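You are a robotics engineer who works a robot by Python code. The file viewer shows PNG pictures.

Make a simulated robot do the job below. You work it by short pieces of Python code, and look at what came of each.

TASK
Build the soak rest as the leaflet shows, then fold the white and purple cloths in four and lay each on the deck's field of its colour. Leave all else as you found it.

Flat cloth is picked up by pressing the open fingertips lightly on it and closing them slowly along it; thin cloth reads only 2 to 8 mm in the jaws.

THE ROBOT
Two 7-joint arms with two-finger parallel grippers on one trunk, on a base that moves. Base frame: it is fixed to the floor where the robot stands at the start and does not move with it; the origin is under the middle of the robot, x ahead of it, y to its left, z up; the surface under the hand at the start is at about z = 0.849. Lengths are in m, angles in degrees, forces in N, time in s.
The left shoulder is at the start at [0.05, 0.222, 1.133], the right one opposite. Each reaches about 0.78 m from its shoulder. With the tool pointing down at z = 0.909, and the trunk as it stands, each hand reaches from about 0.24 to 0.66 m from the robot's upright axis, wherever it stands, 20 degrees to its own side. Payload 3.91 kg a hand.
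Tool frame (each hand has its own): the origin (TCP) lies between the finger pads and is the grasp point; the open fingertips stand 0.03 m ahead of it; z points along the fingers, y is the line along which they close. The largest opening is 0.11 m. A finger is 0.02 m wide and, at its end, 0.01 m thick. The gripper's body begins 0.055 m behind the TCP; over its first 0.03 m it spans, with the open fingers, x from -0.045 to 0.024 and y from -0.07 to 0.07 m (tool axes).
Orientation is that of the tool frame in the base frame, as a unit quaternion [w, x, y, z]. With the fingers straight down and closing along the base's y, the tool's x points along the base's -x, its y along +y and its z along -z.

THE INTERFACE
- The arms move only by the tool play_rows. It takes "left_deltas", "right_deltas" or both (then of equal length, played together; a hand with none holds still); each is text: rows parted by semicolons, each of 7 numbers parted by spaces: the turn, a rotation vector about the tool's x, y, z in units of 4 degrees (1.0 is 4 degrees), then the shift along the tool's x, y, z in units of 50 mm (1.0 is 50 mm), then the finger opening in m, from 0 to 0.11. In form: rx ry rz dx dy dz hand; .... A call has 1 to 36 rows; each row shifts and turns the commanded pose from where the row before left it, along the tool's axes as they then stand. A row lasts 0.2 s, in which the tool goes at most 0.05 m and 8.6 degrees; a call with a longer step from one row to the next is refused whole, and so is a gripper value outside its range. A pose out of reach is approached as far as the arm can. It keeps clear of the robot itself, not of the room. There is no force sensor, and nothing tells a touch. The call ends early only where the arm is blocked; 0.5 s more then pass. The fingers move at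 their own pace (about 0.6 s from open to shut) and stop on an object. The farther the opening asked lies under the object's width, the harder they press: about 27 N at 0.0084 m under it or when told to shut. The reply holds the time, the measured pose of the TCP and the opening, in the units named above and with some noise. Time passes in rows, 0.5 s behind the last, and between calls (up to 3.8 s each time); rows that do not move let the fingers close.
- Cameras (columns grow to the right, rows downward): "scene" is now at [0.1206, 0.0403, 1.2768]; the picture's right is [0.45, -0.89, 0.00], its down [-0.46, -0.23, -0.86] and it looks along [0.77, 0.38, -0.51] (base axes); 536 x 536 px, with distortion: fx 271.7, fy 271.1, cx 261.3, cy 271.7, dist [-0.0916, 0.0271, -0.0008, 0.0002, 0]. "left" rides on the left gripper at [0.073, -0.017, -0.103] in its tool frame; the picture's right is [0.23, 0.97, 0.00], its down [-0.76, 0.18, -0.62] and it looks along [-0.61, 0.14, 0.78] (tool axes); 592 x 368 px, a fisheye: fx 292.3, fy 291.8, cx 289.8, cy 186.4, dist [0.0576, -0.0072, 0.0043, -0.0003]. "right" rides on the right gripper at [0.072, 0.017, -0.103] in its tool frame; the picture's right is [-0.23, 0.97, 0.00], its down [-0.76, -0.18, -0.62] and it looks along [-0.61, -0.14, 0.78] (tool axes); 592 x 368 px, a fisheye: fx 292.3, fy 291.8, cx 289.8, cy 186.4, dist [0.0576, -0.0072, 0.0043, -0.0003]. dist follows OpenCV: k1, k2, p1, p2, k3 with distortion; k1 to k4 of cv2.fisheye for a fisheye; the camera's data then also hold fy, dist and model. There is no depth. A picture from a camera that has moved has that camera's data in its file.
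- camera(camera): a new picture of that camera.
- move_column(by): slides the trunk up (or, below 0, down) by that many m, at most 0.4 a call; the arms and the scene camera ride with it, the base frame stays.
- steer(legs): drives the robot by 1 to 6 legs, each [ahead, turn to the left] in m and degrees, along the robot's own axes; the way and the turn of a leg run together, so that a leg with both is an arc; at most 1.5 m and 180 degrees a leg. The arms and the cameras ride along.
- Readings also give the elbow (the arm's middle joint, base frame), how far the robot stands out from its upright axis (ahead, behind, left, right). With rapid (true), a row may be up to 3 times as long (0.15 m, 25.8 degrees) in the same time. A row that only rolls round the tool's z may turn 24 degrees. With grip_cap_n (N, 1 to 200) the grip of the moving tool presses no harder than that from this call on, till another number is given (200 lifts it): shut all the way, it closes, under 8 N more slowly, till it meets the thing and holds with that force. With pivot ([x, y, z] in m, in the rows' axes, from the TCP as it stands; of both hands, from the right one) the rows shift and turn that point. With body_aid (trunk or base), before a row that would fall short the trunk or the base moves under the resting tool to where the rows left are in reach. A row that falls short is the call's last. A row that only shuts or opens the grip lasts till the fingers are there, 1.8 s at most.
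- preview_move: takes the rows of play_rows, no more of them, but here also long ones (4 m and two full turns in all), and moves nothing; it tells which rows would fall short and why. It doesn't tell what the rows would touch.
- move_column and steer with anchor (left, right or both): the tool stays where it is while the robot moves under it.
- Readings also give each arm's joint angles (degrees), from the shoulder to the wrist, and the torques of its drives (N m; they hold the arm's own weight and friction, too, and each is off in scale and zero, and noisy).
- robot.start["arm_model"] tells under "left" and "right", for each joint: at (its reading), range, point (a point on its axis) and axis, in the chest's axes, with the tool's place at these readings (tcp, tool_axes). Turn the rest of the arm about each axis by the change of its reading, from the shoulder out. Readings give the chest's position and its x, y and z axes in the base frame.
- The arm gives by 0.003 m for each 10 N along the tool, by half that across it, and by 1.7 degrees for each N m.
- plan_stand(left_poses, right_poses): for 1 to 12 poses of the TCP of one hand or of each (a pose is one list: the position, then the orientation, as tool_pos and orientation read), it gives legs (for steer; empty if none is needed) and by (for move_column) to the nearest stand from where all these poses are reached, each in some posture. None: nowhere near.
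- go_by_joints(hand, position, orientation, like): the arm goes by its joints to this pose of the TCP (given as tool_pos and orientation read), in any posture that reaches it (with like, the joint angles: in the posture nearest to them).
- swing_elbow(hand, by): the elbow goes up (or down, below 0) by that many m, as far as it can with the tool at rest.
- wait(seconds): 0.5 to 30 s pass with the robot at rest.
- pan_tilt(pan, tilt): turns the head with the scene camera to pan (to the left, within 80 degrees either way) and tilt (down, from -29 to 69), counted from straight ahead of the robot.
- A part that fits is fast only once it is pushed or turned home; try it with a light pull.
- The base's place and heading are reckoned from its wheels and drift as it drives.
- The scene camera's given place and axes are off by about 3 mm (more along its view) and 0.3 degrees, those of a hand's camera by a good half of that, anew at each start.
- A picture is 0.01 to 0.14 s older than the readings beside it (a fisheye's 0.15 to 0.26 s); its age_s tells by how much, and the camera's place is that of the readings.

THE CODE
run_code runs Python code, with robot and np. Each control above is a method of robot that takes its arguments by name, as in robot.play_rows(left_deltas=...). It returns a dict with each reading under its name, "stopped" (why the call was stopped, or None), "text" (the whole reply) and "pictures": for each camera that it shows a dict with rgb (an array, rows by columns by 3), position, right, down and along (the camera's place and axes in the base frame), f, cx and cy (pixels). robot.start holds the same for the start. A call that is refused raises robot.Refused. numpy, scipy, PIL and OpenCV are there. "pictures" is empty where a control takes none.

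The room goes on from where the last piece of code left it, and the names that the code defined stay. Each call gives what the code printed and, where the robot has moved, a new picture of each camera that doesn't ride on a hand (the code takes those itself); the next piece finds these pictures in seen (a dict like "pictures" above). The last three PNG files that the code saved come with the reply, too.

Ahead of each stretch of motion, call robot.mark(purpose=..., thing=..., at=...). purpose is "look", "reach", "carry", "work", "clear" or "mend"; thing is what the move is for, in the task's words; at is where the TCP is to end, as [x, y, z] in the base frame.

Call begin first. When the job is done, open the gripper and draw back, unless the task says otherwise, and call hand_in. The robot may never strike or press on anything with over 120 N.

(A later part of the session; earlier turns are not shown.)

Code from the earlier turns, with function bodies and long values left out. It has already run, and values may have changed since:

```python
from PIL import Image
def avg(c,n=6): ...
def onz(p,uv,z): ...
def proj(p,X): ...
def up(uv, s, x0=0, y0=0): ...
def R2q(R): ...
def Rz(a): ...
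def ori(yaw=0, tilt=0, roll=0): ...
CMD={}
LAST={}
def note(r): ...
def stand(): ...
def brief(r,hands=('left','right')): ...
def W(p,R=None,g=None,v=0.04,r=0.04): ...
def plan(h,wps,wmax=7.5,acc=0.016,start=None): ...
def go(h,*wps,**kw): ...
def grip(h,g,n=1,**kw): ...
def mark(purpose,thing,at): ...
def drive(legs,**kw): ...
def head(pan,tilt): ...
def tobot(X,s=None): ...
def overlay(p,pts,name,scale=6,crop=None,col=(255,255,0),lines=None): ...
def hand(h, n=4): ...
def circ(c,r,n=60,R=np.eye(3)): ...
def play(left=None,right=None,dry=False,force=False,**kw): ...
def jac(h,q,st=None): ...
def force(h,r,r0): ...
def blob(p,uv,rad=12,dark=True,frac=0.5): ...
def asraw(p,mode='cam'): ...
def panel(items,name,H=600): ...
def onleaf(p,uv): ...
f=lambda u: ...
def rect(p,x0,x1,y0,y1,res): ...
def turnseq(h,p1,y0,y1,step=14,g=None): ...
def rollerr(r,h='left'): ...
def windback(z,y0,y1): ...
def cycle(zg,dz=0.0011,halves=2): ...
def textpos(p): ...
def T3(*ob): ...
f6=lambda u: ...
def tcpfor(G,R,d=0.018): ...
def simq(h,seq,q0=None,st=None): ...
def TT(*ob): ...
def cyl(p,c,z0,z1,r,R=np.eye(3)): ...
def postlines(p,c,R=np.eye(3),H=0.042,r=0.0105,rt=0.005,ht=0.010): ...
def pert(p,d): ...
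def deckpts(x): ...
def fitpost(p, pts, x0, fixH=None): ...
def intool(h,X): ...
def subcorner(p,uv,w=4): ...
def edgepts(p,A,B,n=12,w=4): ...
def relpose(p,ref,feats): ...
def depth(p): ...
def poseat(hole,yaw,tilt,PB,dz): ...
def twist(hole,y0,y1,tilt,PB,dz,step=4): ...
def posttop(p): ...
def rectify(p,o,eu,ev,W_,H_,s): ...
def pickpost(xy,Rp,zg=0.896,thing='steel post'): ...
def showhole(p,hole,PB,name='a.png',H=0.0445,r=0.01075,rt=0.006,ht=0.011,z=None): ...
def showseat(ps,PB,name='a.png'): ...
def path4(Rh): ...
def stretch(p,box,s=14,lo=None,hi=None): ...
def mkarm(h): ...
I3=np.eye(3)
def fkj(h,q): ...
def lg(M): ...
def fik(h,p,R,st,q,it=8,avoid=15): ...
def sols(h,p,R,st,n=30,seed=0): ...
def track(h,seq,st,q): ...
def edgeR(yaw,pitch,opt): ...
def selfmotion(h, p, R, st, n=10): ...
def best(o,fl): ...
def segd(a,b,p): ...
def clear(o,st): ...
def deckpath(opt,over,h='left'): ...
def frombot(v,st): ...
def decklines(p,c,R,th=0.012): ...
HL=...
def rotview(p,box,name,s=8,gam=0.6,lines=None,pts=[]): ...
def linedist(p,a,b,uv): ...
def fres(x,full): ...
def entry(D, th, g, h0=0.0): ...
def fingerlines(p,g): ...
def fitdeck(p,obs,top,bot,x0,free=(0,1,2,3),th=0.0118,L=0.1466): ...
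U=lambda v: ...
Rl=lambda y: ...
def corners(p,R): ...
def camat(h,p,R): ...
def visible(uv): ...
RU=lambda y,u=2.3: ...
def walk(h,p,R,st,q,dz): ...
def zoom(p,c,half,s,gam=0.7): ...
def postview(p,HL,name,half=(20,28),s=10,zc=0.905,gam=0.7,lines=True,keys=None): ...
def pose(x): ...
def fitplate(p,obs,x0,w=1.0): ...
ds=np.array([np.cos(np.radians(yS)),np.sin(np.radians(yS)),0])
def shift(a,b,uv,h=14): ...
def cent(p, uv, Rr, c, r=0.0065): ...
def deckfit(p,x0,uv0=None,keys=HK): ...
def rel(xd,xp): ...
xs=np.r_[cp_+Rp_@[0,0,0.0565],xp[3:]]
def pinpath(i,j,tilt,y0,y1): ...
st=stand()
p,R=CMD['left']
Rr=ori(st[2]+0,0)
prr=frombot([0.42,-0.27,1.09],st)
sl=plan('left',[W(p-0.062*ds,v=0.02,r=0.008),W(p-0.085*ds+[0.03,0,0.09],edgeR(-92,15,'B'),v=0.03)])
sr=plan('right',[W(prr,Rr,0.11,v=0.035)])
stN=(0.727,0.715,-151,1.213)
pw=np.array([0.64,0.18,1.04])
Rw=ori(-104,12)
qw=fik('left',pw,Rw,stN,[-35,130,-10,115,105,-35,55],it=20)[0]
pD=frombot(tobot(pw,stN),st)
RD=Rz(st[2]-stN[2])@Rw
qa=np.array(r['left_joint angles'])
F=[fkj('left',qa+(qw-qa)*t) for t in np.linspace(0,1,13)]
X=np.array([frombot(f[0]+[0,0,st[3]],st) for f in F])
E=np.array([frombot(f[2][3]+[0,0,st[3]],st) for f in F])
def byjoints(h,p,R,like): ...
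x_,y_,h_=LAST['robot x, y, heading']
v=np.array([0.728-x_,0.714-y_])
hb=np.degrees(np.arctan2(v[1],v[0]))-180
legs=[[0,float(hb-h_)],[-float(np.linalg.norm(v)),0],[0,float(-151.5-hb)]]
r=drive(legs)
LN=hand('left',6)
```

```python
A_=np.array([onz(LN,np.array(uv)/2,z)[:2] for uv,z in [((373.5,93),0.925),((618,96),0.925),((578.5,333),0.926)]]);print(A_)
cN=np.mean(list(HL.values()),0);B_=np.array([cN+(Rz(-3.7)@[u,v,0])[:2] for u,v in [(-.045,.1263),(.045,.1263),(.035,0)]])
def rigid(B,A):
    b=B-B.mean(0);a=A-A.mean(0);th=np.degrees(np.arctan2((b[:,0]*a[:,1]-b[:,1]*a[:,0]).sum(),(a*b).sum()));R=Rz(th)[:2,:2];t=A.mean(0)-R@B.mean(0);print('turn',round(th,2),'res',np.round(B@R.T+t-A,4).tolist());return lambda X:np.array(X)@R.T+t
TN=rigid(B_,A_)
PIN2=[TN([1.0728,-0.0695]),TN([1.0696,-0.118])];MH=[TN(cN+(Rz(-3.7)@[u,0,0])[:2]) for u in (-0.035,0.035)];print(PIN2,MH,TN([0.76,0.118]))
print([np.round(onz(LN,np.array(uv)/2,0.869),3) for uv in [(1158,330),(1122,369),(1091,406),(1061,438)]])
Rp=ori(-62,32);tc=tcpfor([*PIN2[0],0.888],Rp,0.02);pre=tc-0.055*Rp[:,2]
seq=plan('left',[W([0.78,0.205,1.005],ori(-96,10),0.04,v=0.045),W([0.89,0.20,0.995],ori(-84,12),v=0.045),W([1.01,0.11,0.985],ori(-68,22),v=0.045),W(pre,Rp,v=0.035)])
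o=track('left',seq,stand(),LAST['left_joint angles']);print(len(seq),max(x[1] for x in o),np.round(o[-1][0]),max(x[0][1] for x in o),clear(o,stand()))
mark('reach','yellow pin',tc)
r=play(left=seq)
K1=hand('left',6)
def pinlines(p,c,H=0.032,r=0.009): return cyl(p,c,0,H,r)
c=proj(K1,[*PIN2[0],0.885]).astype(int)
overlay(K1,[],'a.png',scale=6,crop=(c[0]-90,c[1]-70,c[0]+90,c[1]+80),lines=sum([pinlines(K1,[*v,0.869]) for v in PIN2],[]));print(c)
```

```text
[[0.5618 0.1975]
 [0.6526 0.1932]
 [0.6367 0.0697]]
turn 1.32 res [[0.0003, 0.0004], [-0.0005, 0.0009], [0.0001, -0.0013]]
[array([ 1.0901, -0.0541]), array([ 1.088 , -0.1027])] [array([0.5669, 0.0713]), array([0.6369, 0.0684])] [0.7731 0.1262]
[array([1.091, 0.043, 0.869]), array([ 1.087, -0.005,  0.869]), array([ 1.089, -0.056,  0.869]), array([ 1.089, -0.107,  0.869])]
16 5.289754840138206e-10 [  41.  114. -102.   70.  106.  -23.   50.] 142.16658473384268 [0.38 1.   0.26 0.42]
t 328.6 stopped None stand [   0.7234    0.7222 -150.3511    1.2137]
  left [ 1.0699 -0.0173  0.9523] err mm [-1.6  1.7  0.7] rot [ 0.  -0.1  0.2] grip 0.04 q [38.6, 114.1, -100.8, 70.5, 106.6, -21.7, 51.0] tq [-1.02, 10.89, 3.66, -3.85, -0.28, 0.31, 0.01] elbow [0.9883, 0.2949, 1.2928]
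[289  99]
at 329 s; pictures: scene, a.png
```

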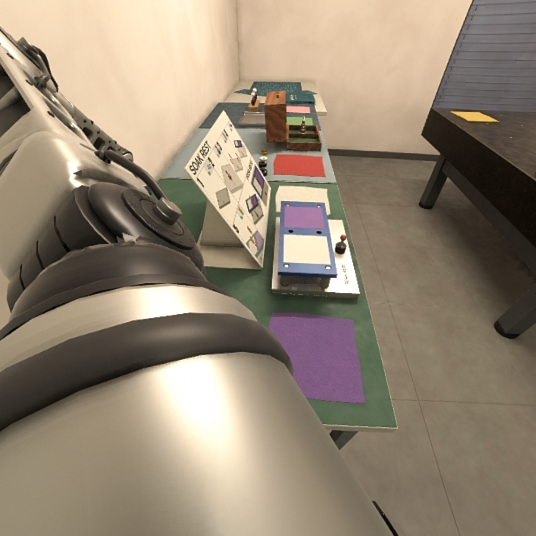

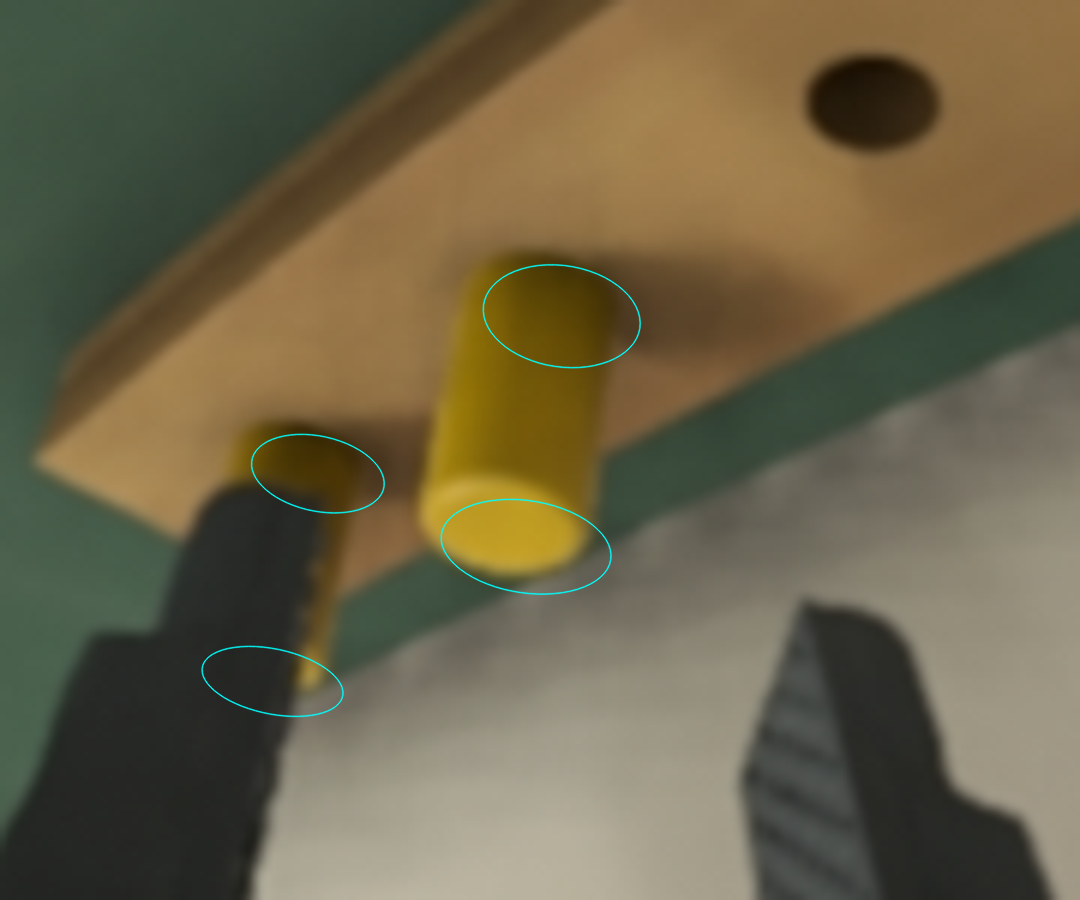

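```python
b=onz(K1,proj(K1,[*PIN2[0],0.869])+np.array([-19,-15])/6,0.869);t=onz(K1,proj(K1,[*PIN2[0],0.901])+np.array([-20,-22])/6,0.900);print(b,t)
d2=onz(K1,proj(K1,[*PIN2[1],0.869])+np.array([-20,-14])/6,0.869);print(d2)
pin1=(b[:2]+t[:2])/2
def pickpin(xy,Rp):
    tc=tcpfor([*xy,0.888],Rp,0.02);mark('reach','yellow pin',tc)
    play(left=plan('left',[W(tc,Rp,v=0.02)]),show=False);r=grip('left',0.0,1)
    return tc,Rp.T@(np.array([*xy,0.869])-tc),r
tc,PBp,r=pickpin(pin1,Rp);K2=hand('left',4)
assert 0.014<r['left_grip_width']<0.021
hM=np.array([*MH[0],0.926]);Rh=ori(-110,32);seat=hM-Rh@PBp
mark('carry','yellow pin',seat)
wps=[W(tc+[0,0,0.022],v=0.012,r=0.005),W(tc+[-0.008,0.02,0.07],v=0.035,r=0.02),W([1.01,0.11,0.995],ori(-68,20),v=0.045),W([0.88,0.20,1.005],ori(-85,12),v=0.045),W([0.71,0.185,1.015],ori(-100,16),v=0.045,r=0.06),W(seat+[0.005,0.01,0.055],Rh,v=0.04,r=0.02),W(seat+[0,0,0.034],Rh,v=0.02)]
seq=plan('left',wps);o=track('left',seq,stand(),LAST['left_joint angles']);print(len(seq),max(x[1] for x in o),np.round(o[-1][0]),max(x[0][1] for x in o))
rh=play(left=seq)
K3=hand('left',8)
def showpin(p,hole,PB,name='a.png'):
    pb=p['cmd'][0]+p['cmd'][1]@PB
    b=cent(p,proj(p,hole),I3,hole);hh=onz(p,b,hole[2]);print('hole',np.round(hh,4),'pin base',np.round(pb,4))
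    ls=pinlines(p,pb,0.031)+cyl(p,pb,-0.010,-0.010,0.0055)+[proj(p,circ(hh,0.0065))]
    q=dict(p);q['rgb']=(255*(p['rgb']/255.)**0.7).astype(np.uint8)
    overlay(q,[b],name,scale=7,crop=(b[0]-65,b[1]-25,b[0]+65,b[1]+115),lines=ls);return hh
hh=showpin(K3,hM,PBp)
Image.fromarray(K3['rgb']).resize((1184,736),Image.BICUBIC).save('b.png')
```

```text
[ 1.087  -0.0537  0.869 ] [ 1.087  -0.0537  0.9   ]
[ 1.0844 -0.1019  0.869 ]
t 330.4 stopped None stand [   0.7234    0.7222 -150.356     1.2137]
  left [ 1.0804 -0.0422  0.906 ] err mm [-1.6  2.1  1. ] rot [-0.1 -0.1  0.1] grip 0.0166 q [51.2, 103.2, -115.7, 54.7, 120.5, -20.8, 37.1] tq [-0.2, 8.91, 2.61, -4.55, -0.13, 0.21, -0.05] elbow [0.9738, 0.2704, 1.2405]
21 3.000666871360726e-08 [-38. 109.  16. 107.  63. -54.  83.] 143.01143089789096
t 334.9 stopped None stand [   0.7234    0.7221 -150.3511    1.213 ]
  left [0.5715 0.0813 0.9942] err mm [ 1.   0.1 -1.8] rot [ 0.  -0.2  0.1] grip 0.0165 q [-34.5, 116.4, 6.7, 106.8, 65.3, -47.3, 87.6] tq [5.82, 6.84, 6.76, -1.91, -0.68, 0.11, 0.03] elbow [0.8389, 0.2292, 1.3136]
hole [0.5646 0.0701 0.926 ] pin base [0.5669 0.0713 0.96  ]
at 335 s; pictures: scene, a.png, b.png
```

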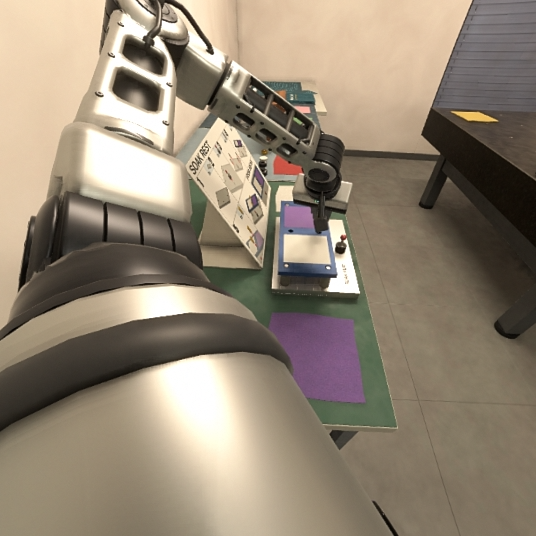

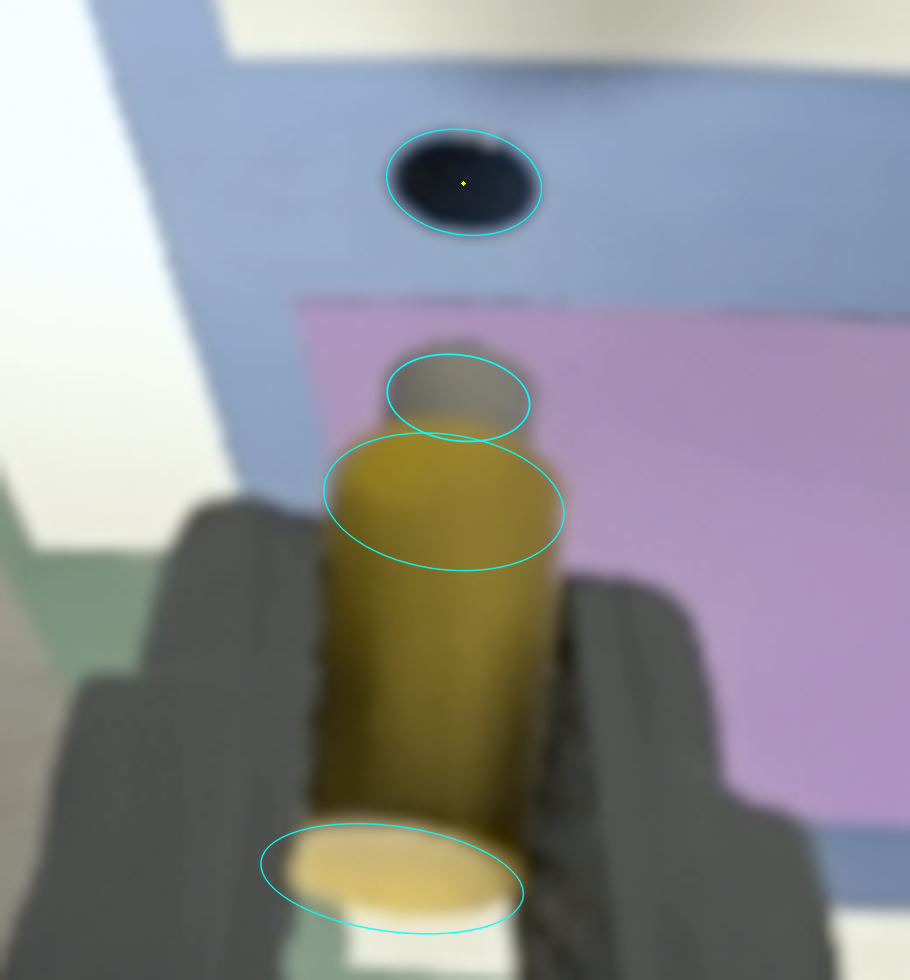

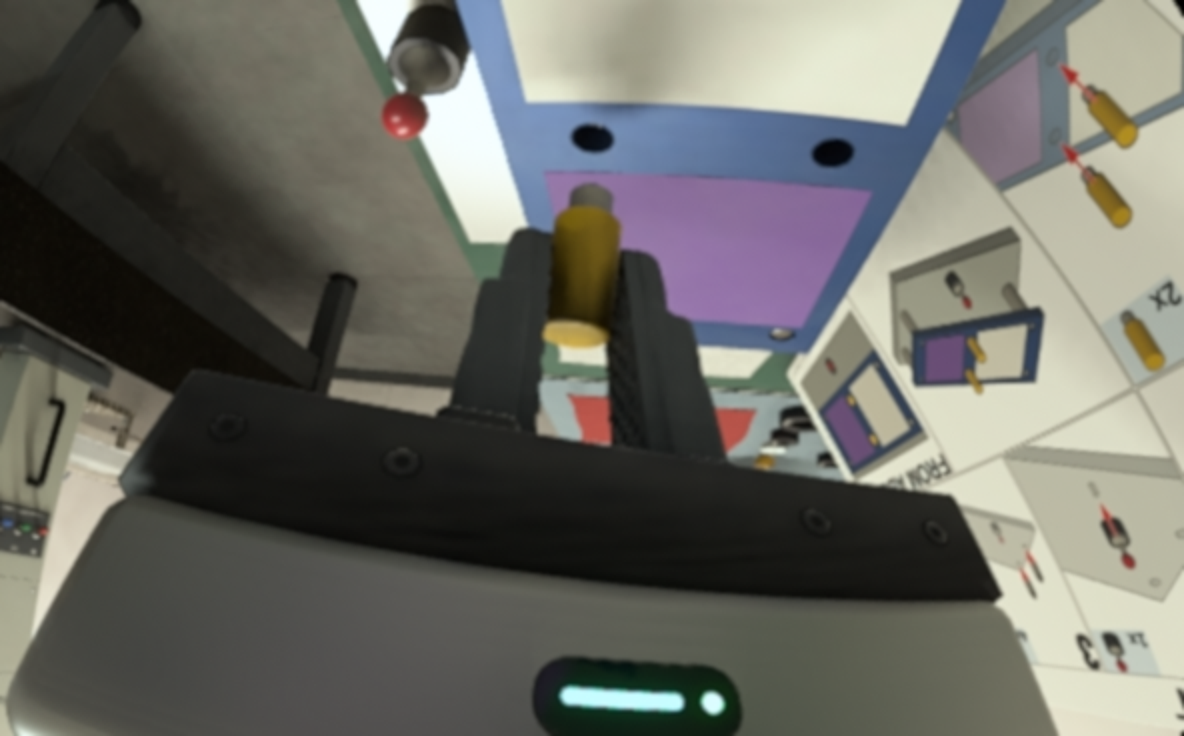

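```python
def twoholes(p,z0=0.926):
    U=[cent(p,proj(p,[*m,z0]),I3,np.array([*m,z0])) for m in MH]
    L=np.linalg.norm(onz(p,U[0],z0)-onz(p,U[1],z0));z=p['position'][2]-(p['position'][2]-z0)*0.070/L
    return [onz(p,u,z) for u in U]
print(np.round(twoholes(K3),4))
# rack height seen from the grasp, by two views of the empty hole
h4=np.array([1.0895,-0.005,0.869])
u1=cent(K1,up((873,103),6,199,29),I3,h4);print(onz(K1,u1,0.869),proj(K2,onz(K1,u1,0.869)))
pb=K3['cmd'][0]+K3['cmd'][1]@PBp
def pinview(p,pb,name,H=0.032):
    ls=cyl(p,pb,0,H,0.0084)+cyl(p,pb,-0.010,-0.011,0.006)[:1]+cyl(p,pb,-0.011,-0.011,0.005)[:1];c=proj(p,pb)
    q=dict(p);q['rgb']=(255*(p['rgb']/255.)**0.7).astype(np.uint8)
    overlay(q,[],name,scale=9,crop=(c[0]-35,c[1]-35,c[0]+35,c[1]+75),lines=ls)
pinview(K2,K2['cmd'][0]+K2['cmd'][1]@PBp,'a.png');pinview(K3,pb,'b.png')
```

```text
[[0.5647 0.0704 0.9264]
 [0.6346 0.0675 0.9264]]
[ 1.0893 -0.0061  0.869 ] [369.6433  76.8245]
at 335 s; pictures: a.png, b.png
```

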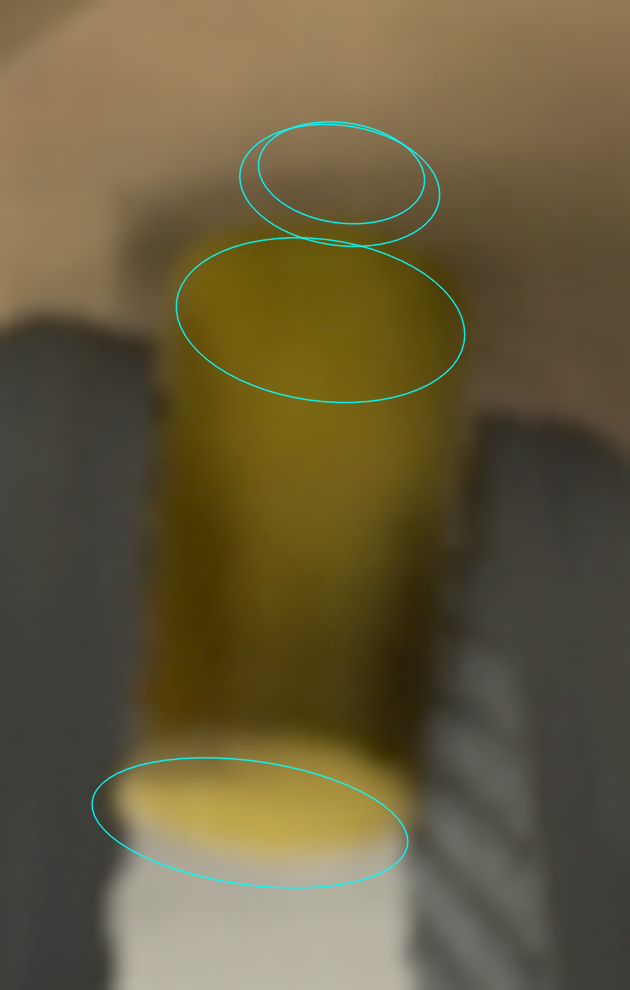

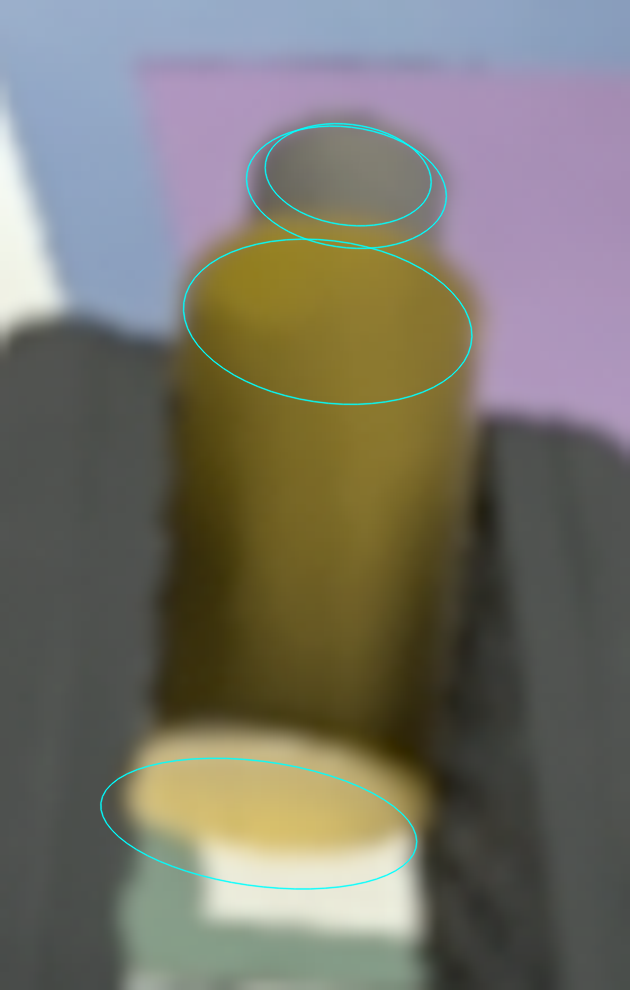

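```python
PB1=PBp+Rh.T@np.array([0,0.0002,-0.0012])
hM=np.array([0.5647,0.0704,0.9264]);seat=hM-Rh@PB1
mark('carry','yellow pin',seat)
r=go('left',W(seat+[0,0,0.016],v=0.007))
K4=hand('left',8);r4=dict(r)
def near(ps,PB,name,gam=0.7):
    c=proj(ps[0],ps[0]['cmd'][0]+ps[0]['cmd'][1]@PB).astype(int)
    panel([(p,(c[0]-32,c[1]-42,c[0]+32,c[1]+28),gam) for p in ps],name,H=630)
near([K3,K4],PB1,'a.png')
U=cent(K4,proj(K4,[0.6346,0.0675,0.9264]),I3,np.array([0.6346,0.0675,0.9264]));print(onz(K4,U,0.9264)-[0.6346,0.0675,0.9264])
```

```text
t 336.0 stopped None stand [   0.7235    0.7222 -150.3511    1.213 ]
  left [0.5689 0.0796 0.9789] err mm [ 0.6 -0.6 -0.7] rot [ 0.  -0.2 -0. ] grip 0.0165 q [-39.2, 117.0, 8.5, 105.4, 63.3, -45.4, 90.0] tq [6.23, 6.24, 7.04, -1.29, -0.69, 0.07, 0.04] elbow [0.8315, 0.2232, 1.3082]
[0.002  0.0006 0.    ]
at 336 s; pictures: scene, a.png
```

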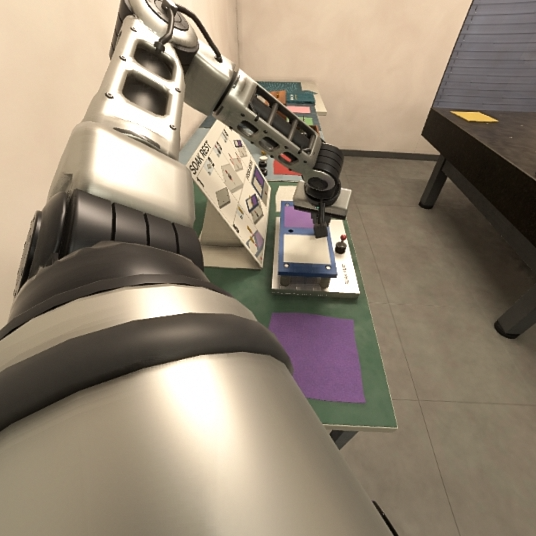

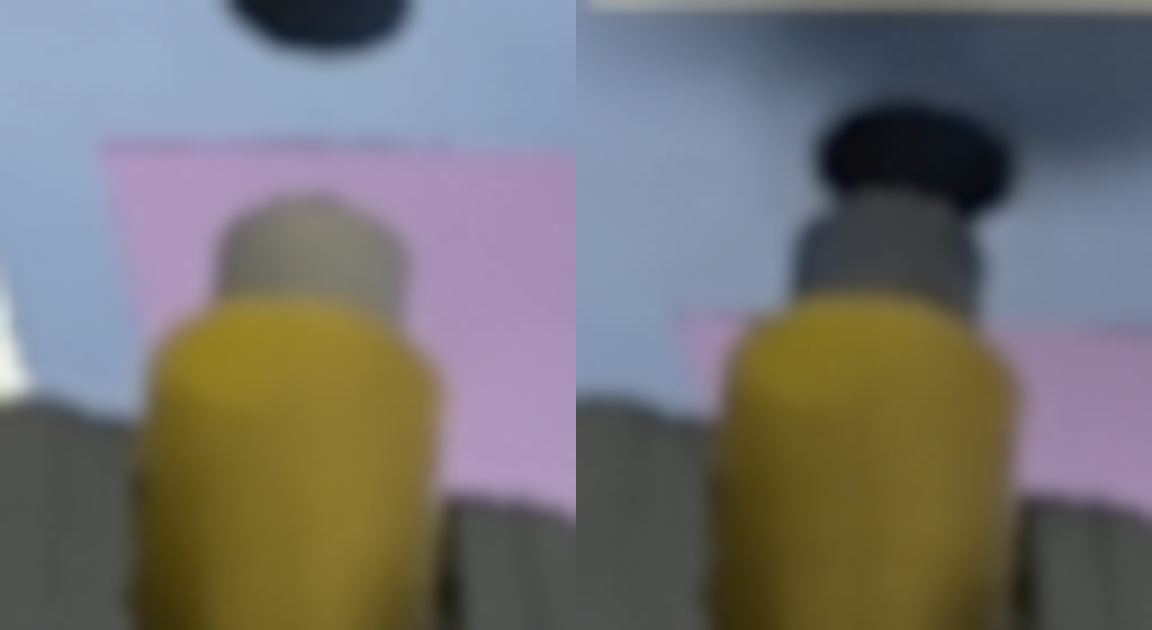

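```python
seat=seat+[0.0008,-0.0008,0]
r=go('left',W(seat+[0,0,0.012],v=0.003,r=0.001),W(seat+[0,0,0.005],v=0.003));print(force('left',r,r4))
K5=hand('left',8);near([K4,K5],PB1,'a.png')
```

```text
t 337.1 stopped None stand [   0.7254    0.7245 -150.3432    1.2131]
  left [0.5699 0.0799 0.9748] err mm [0.8 0.5 6.2] rot [-0.6 -0.1 -0. ] grip 0.0165 q [-40.6, 117.1, 9.1, 105.2, 61.6, -45.3, 91.4] tq [2.75, 3.8, 2.14, 0.78, 0.75, 0.54, 0.05] elbow [0.8278, 0.2239, 1.3045]
[ 6.0604  3.8327 -6.3276]
at 337 s; pictures: scene, a.png
```

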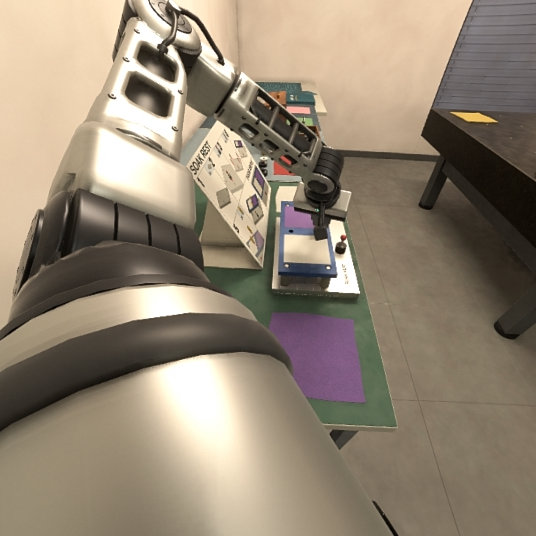

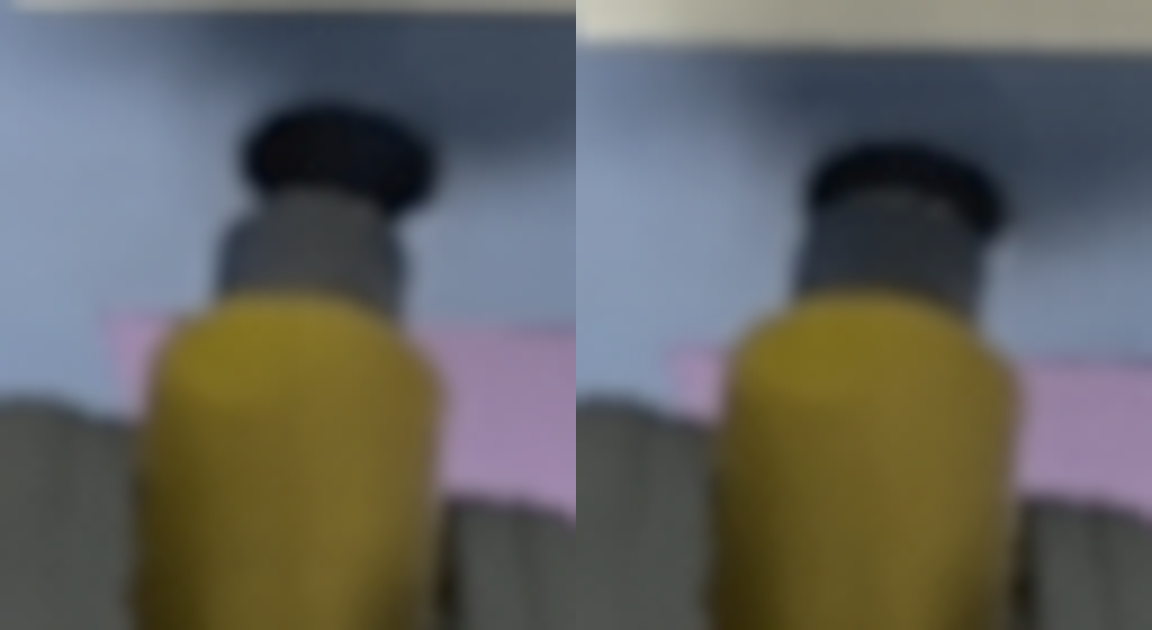

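```python
fw=np.array([np.cos(np.radians(-110)),np.sin(np.radians(-110)),0]);rt=Rh[:,1]
s2=seat-0.0020*fw+0.0004*rt
mark('mend','yellow pin',s2)
r=play(left=[(seat+[0,0,0.010],Rh,0.0),(seat+[0,0,0.0128],Rh,0.0),(s2+[0,0,0.0128],Rh,0.0),(s2+[0,0,0.011],Rh,0.0),(s2+[0,0,0.0085],Rh,0.0),(s2+[0,0,0.0065],Rh,0.0)])
K6=hand('left',8);near([K5,K6],PB1,'a.png')
```

```text
t 338.7 stopped None stand [   0.7249    0.7215 -150.356     1.2136]
  left [0.5699 0.0816 0.9701] err mm [-0.3  0.5  0. ] rot [ 0.2 -0.1 -0.1] grip 0.0165 q [-41.0, 116.7, 9.1, 105.4, 61.8, -44.9, 91.3] tq [6.75, 6.77, 6.64, -2.62, -0.83, -0.1, -0.08] elbow [0.8295, 0.2256, 1.3047]
at 339 s; pictures: scene, a.png
```

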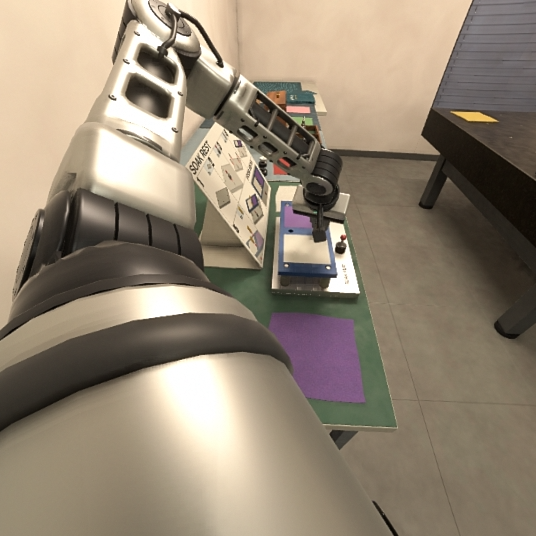

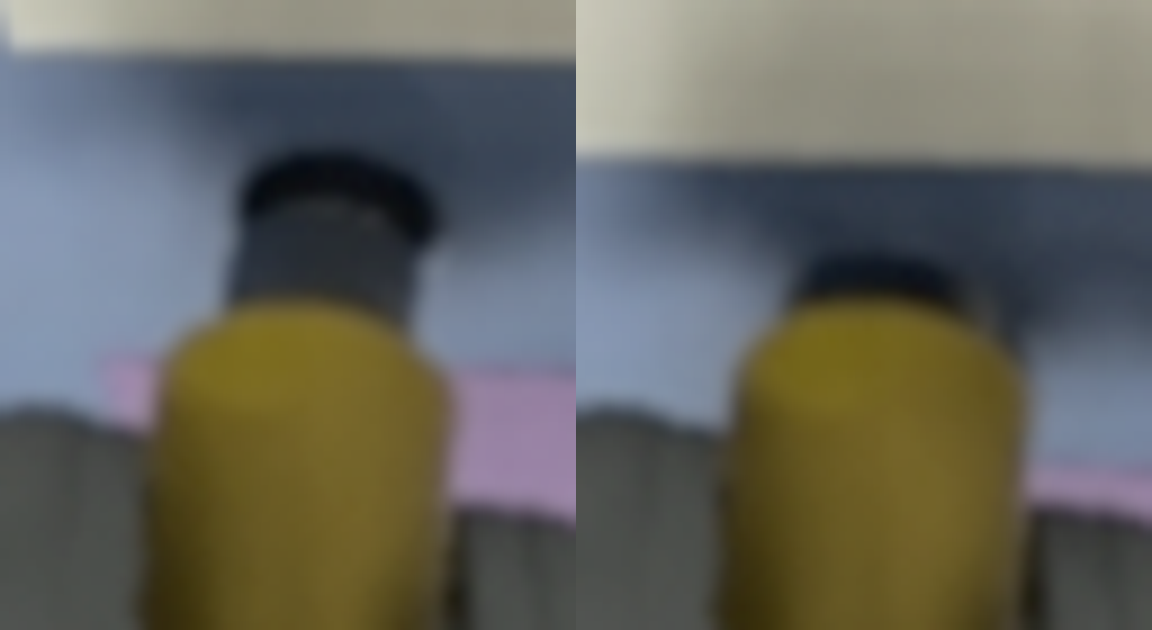

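```python
r6=dict(LAST);mark('work','yellow pin',s2-[0,0,0.005])
r=go('left',W(s2+[0,0,0.0005],v=0.003));print(force('left',r,r6));K7=hand('left',6)
r=go('left',W(s2-[0,0,0.006],v=0.003));print(force('left',r,r6));K8=hand('left',6)
near([K6,K7,K8],PB1,'a.png')
```

```text
t 339.6 stopped None stand [   0.725     0.7219 -150.3511    1.2137]
  left [0.5705 0.0819 0.9646] err mm [0.3 0.8 0.5] rot [ 0.1 -0.2  0.1] grip 0.0165 q [-42.2, 116.8, 9.5, 105.2, 60.8, -44.5, 92.3] tq [5.67, 5.98, 5.98, -2.32, -0.85, -0.03, 0.01] elbow [0.8281, 0.2191, 1.2989]
[-0.5122 -0.4776 -3.2646]
t 340.3 stopped None stand [   0.7263    0.7234 -150.3432    1.2126]
  left [0.5704 0.0823 0.9644] err mm [0.2 1.2 6.8] rot [-0.4 -0.1  0.1] grip 0.0165 q [-42.9, 116.9, 9.9, 105.1, 59.8, -44.6, 93.2] tq [3.78, 4.57, 3.43, -0.8, 0.25, 0.48, -0.06] elbow [0.8268, 0.2227, 1.2998]
[ 2.7225  2.7783 -6.4854]
at 340 s; pictures: scene, a.png
```

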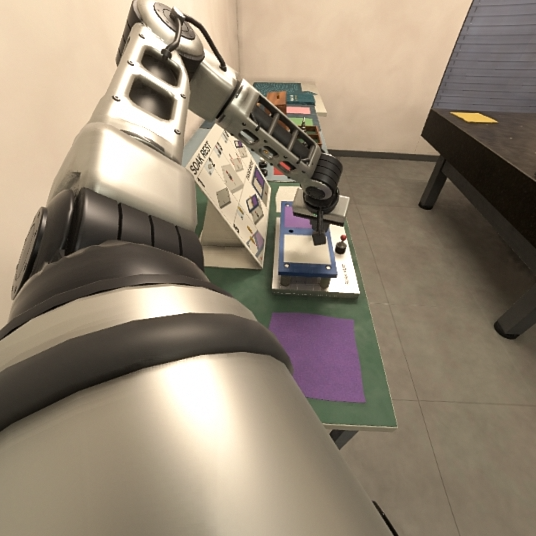

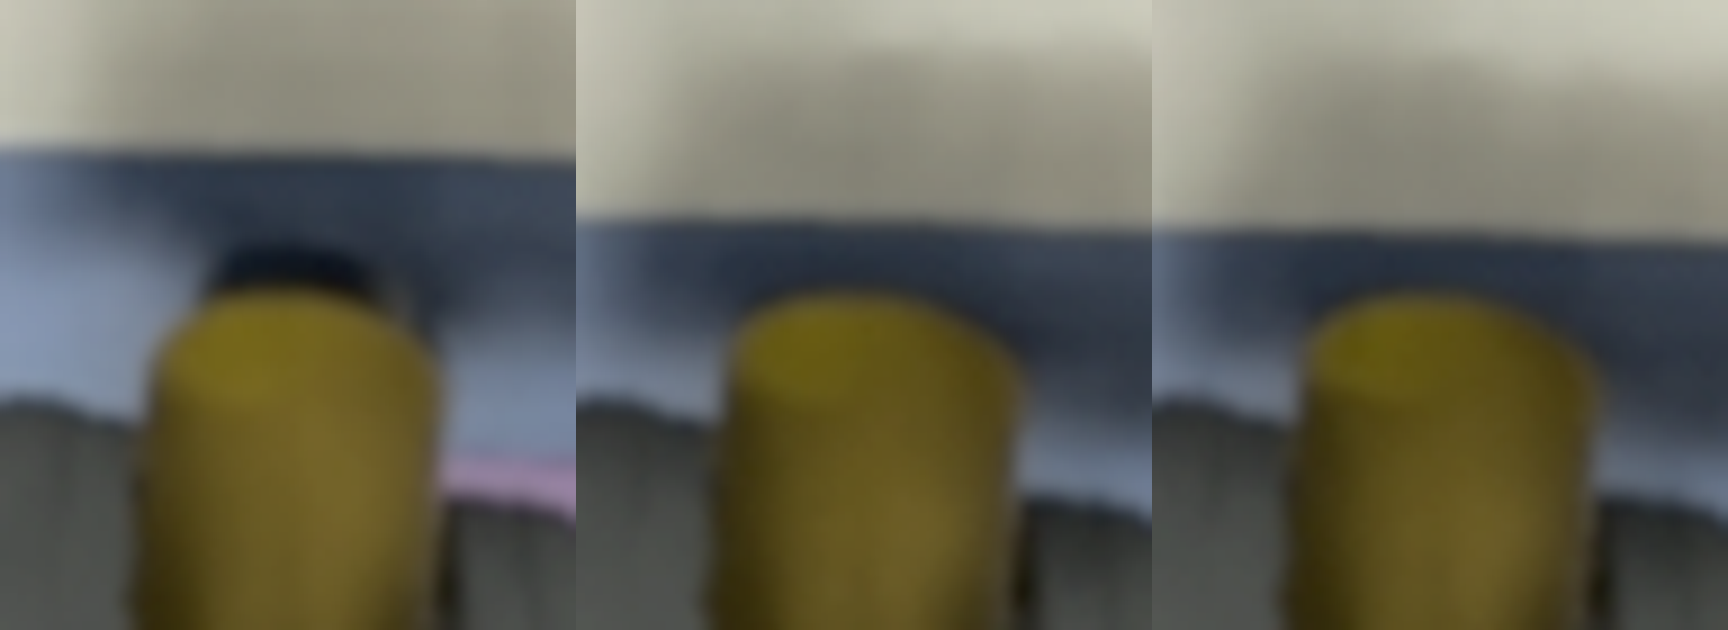

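```python
r=go('left',W(s2+[0,0,0.0005],v=0.004),grip_cap_n=4)
K9=hand('left',6)
r=go('left',W(s2+[0,0,0.0045],v=0.002));print(force('left',r,r6))
K10=hand('left',6)
c=proj(K9,K9['cmd'][0]+K9['cmd'][1]@PB1).astype(int)
panel([(p,(c[0]-35,c[1]-35,c[0]+35,c[1]+75),0.7) for p in (K8,K9,K10)],'a.png',H=770)
```

```text
t 341.1 stopped None stand [   0.7246    0.7231 -150.361     1.2136]
  left [0.5707 0.0802 0.9645] err mm [ 0.5 -0.9  0.4] rot [ 0.1 -0.1 -0.1] grip 0.0175 q [-42.3, 116.7, 9.6, 105.2, 60.7, -44.6, 92.4] tq [6.55, 6.4, 6.71, -1.59, -0.66, -0.06, -0.01] elbow [0.8291, 0.2226, 1.3025]
t 342.1 stopped None stand [   0.7245    0.7231 -150.356     1.2137]
  left [0.5711 0.0818 0.9684] err mm [0.9 0.7 0.3] rot [-0.  0. -0.] grip 0.0175 q [-41.1, 116.3, 9.2, 105.6, 61.0, -44.9, 91.8] tq [6.51, 5.95, 5.92, -1.42, -0.66, -0.2, -0.09] elbow [0.8336, 0.2202, 1.3035]
[3.3042 3.6944 1.6285]
at 342 s; pictures: scene, a.png
```

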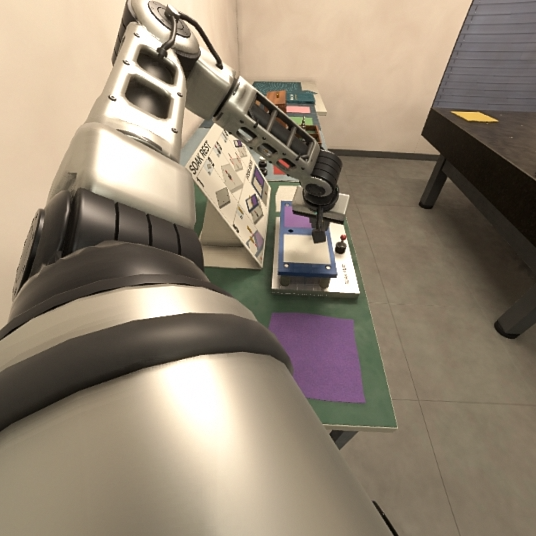

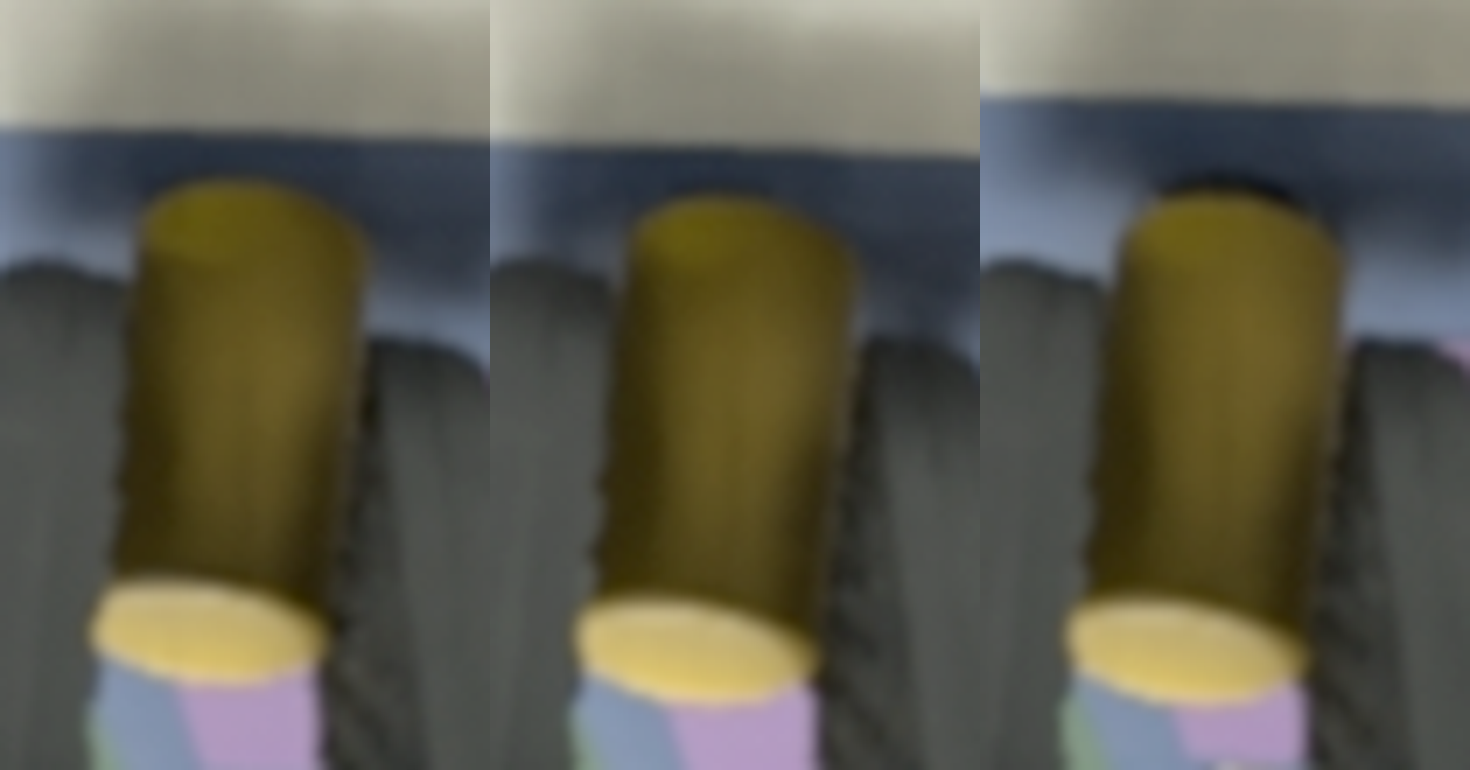

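```python
import linecache
ks=sorted([k for k in linecache.cache if k.startswith('code')],key=lambda k:int(k[4:]))
print(ks[0],ks[-1],len(ks))
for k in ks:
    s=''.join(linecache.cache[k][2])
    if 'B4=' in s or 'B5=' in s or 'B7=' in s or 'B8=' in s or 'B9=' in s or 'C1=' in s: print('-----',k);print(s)
```

```text
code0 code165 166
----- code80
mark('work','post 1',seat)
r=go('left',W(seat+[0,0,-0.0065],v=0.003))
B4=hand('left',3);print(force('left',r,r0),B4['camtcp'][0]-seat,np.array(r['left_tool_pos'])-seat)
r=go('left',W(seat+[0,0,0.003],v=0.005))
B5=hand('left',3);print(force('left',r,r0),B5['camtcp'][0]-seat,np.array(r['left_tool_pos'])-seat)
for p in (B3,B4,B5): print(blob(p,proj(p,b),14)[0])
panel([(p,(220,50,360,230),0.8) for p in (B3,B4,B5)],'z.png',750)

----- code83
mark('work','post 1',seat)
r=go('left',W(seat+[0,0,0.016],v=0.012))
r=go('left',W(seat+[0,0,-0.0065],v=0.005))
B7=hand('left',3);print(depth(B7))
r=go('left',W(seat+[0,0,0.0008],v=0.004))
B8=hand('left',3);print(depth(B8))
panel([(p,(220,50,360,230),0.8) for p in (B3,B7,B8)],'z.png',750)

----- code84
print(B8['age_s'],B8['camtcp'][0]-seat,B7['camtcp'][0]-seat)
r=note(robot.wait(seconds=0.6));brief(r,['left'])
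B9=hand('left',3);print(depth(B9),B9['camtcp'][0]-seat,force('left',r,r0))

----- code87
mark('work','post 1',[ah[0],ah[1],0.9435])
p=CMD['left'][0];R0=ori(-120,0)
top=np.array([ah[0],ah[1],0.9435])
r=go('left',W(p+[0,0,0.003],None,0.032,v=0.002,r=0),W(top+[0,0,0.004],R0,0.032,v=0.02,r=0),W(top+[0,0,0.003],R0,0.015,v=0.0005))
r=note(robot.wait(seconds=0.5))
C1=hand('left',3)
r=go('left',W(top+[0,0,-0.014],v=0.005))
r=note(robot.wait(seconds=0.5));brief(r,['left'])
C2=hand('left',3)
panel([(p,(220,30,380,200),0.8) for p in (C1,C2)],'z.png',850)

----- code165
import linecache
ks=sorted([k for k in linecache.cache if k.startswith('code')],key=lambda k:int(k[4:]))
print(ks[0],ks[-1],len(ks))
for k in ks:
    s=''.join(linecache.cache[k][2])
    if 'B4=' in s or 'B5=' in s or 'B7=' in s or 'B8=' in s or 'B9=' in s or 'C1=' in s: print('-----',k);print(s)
at 342 s; pictures: none, as the robot has not moved
```

```python
mark('work','yellow pin',s2-[0,0,0.004])
r=go('left',W(s2-[0,0,0.004],v=0.004),grip_cap_n=200,show=False)
mark('clear','yellow pin',s2+[0,0,0.05])
play(left=[(s2+[0,0,0.0005],Rh,0.0)],show=False);grip('left',0.036,1,show=False)
K11=hand('left',6);seat1=s2.copy();hM1=seat1+Rh@PB1
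pin2=np.array([1.0844,-0.1019]);Rp=ori(-64,38);tc=tcpfor([*pin2,0.888],Rp,0.02);pre=tc-0.05*Rp[:,2]
mark('reach','yellow pin',tc)
seq=plan('left',[W(s2+[0.006,0.018,0.05],v=0.03,r=0.02),W([0.71,0.185,1.015],ori(-100,16),0.04,v=0.045,r=0.06),W([0.88,0.20,1.0],ori(-85,12),v=0.045),W([1.01,0.09,0.985],ori(-68,24),v=0.045),W(pre,Rp,v=0.035)])
o=track('left',seq+plan('left',[W(tc,Rp)],start=(pre,Rp,0)),stand(),LAST['left_joint angles']);print(len(seq),max(x[1] for x in o),np.round(o[-1][0]),max(x[0][1] for x in o),clear(o,stand()))
r=play(left=seq)
M1=hand('left',6)
c=proj(M1,[*pin2,0.885]).astype(int)
overlay(M1,[],'a.png',scale=6,crop=(c[0]-90,c[1]-70,c[0]+90,c[1]+80),lines=pinlines(M1,[*pin2,0.869],0.030,0.0087));print(c)
near([K8,K11],PB1,'b.png')
```

```text
20 2.7874042954491322e-06 [  59.   93. -130.   39.  140.  -18.   22.] 141.76452730351653 [0.38 1.   0.2  0.43]
t 348.5 stopped None stand [   0.725     0.7211 -150.3511    1.2135]
  left [ 1.0673 -0.0628  0.9437] err mm [1.8 0.4 0.5] rot [ 0.1 -0.4 -0.2] grip 0.0398 q [38.7, 106.4, -100.8, 60.0, 103.5, -18.5, 52.0] tq [-0.29, 11.31, 3.36, -4.04, -0.2, 0.34, -0.04] elbow [0.9729, 0.2732, 1.2614]
[289 102]
at 348 s; pictures: scene, a.png, b.png
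```

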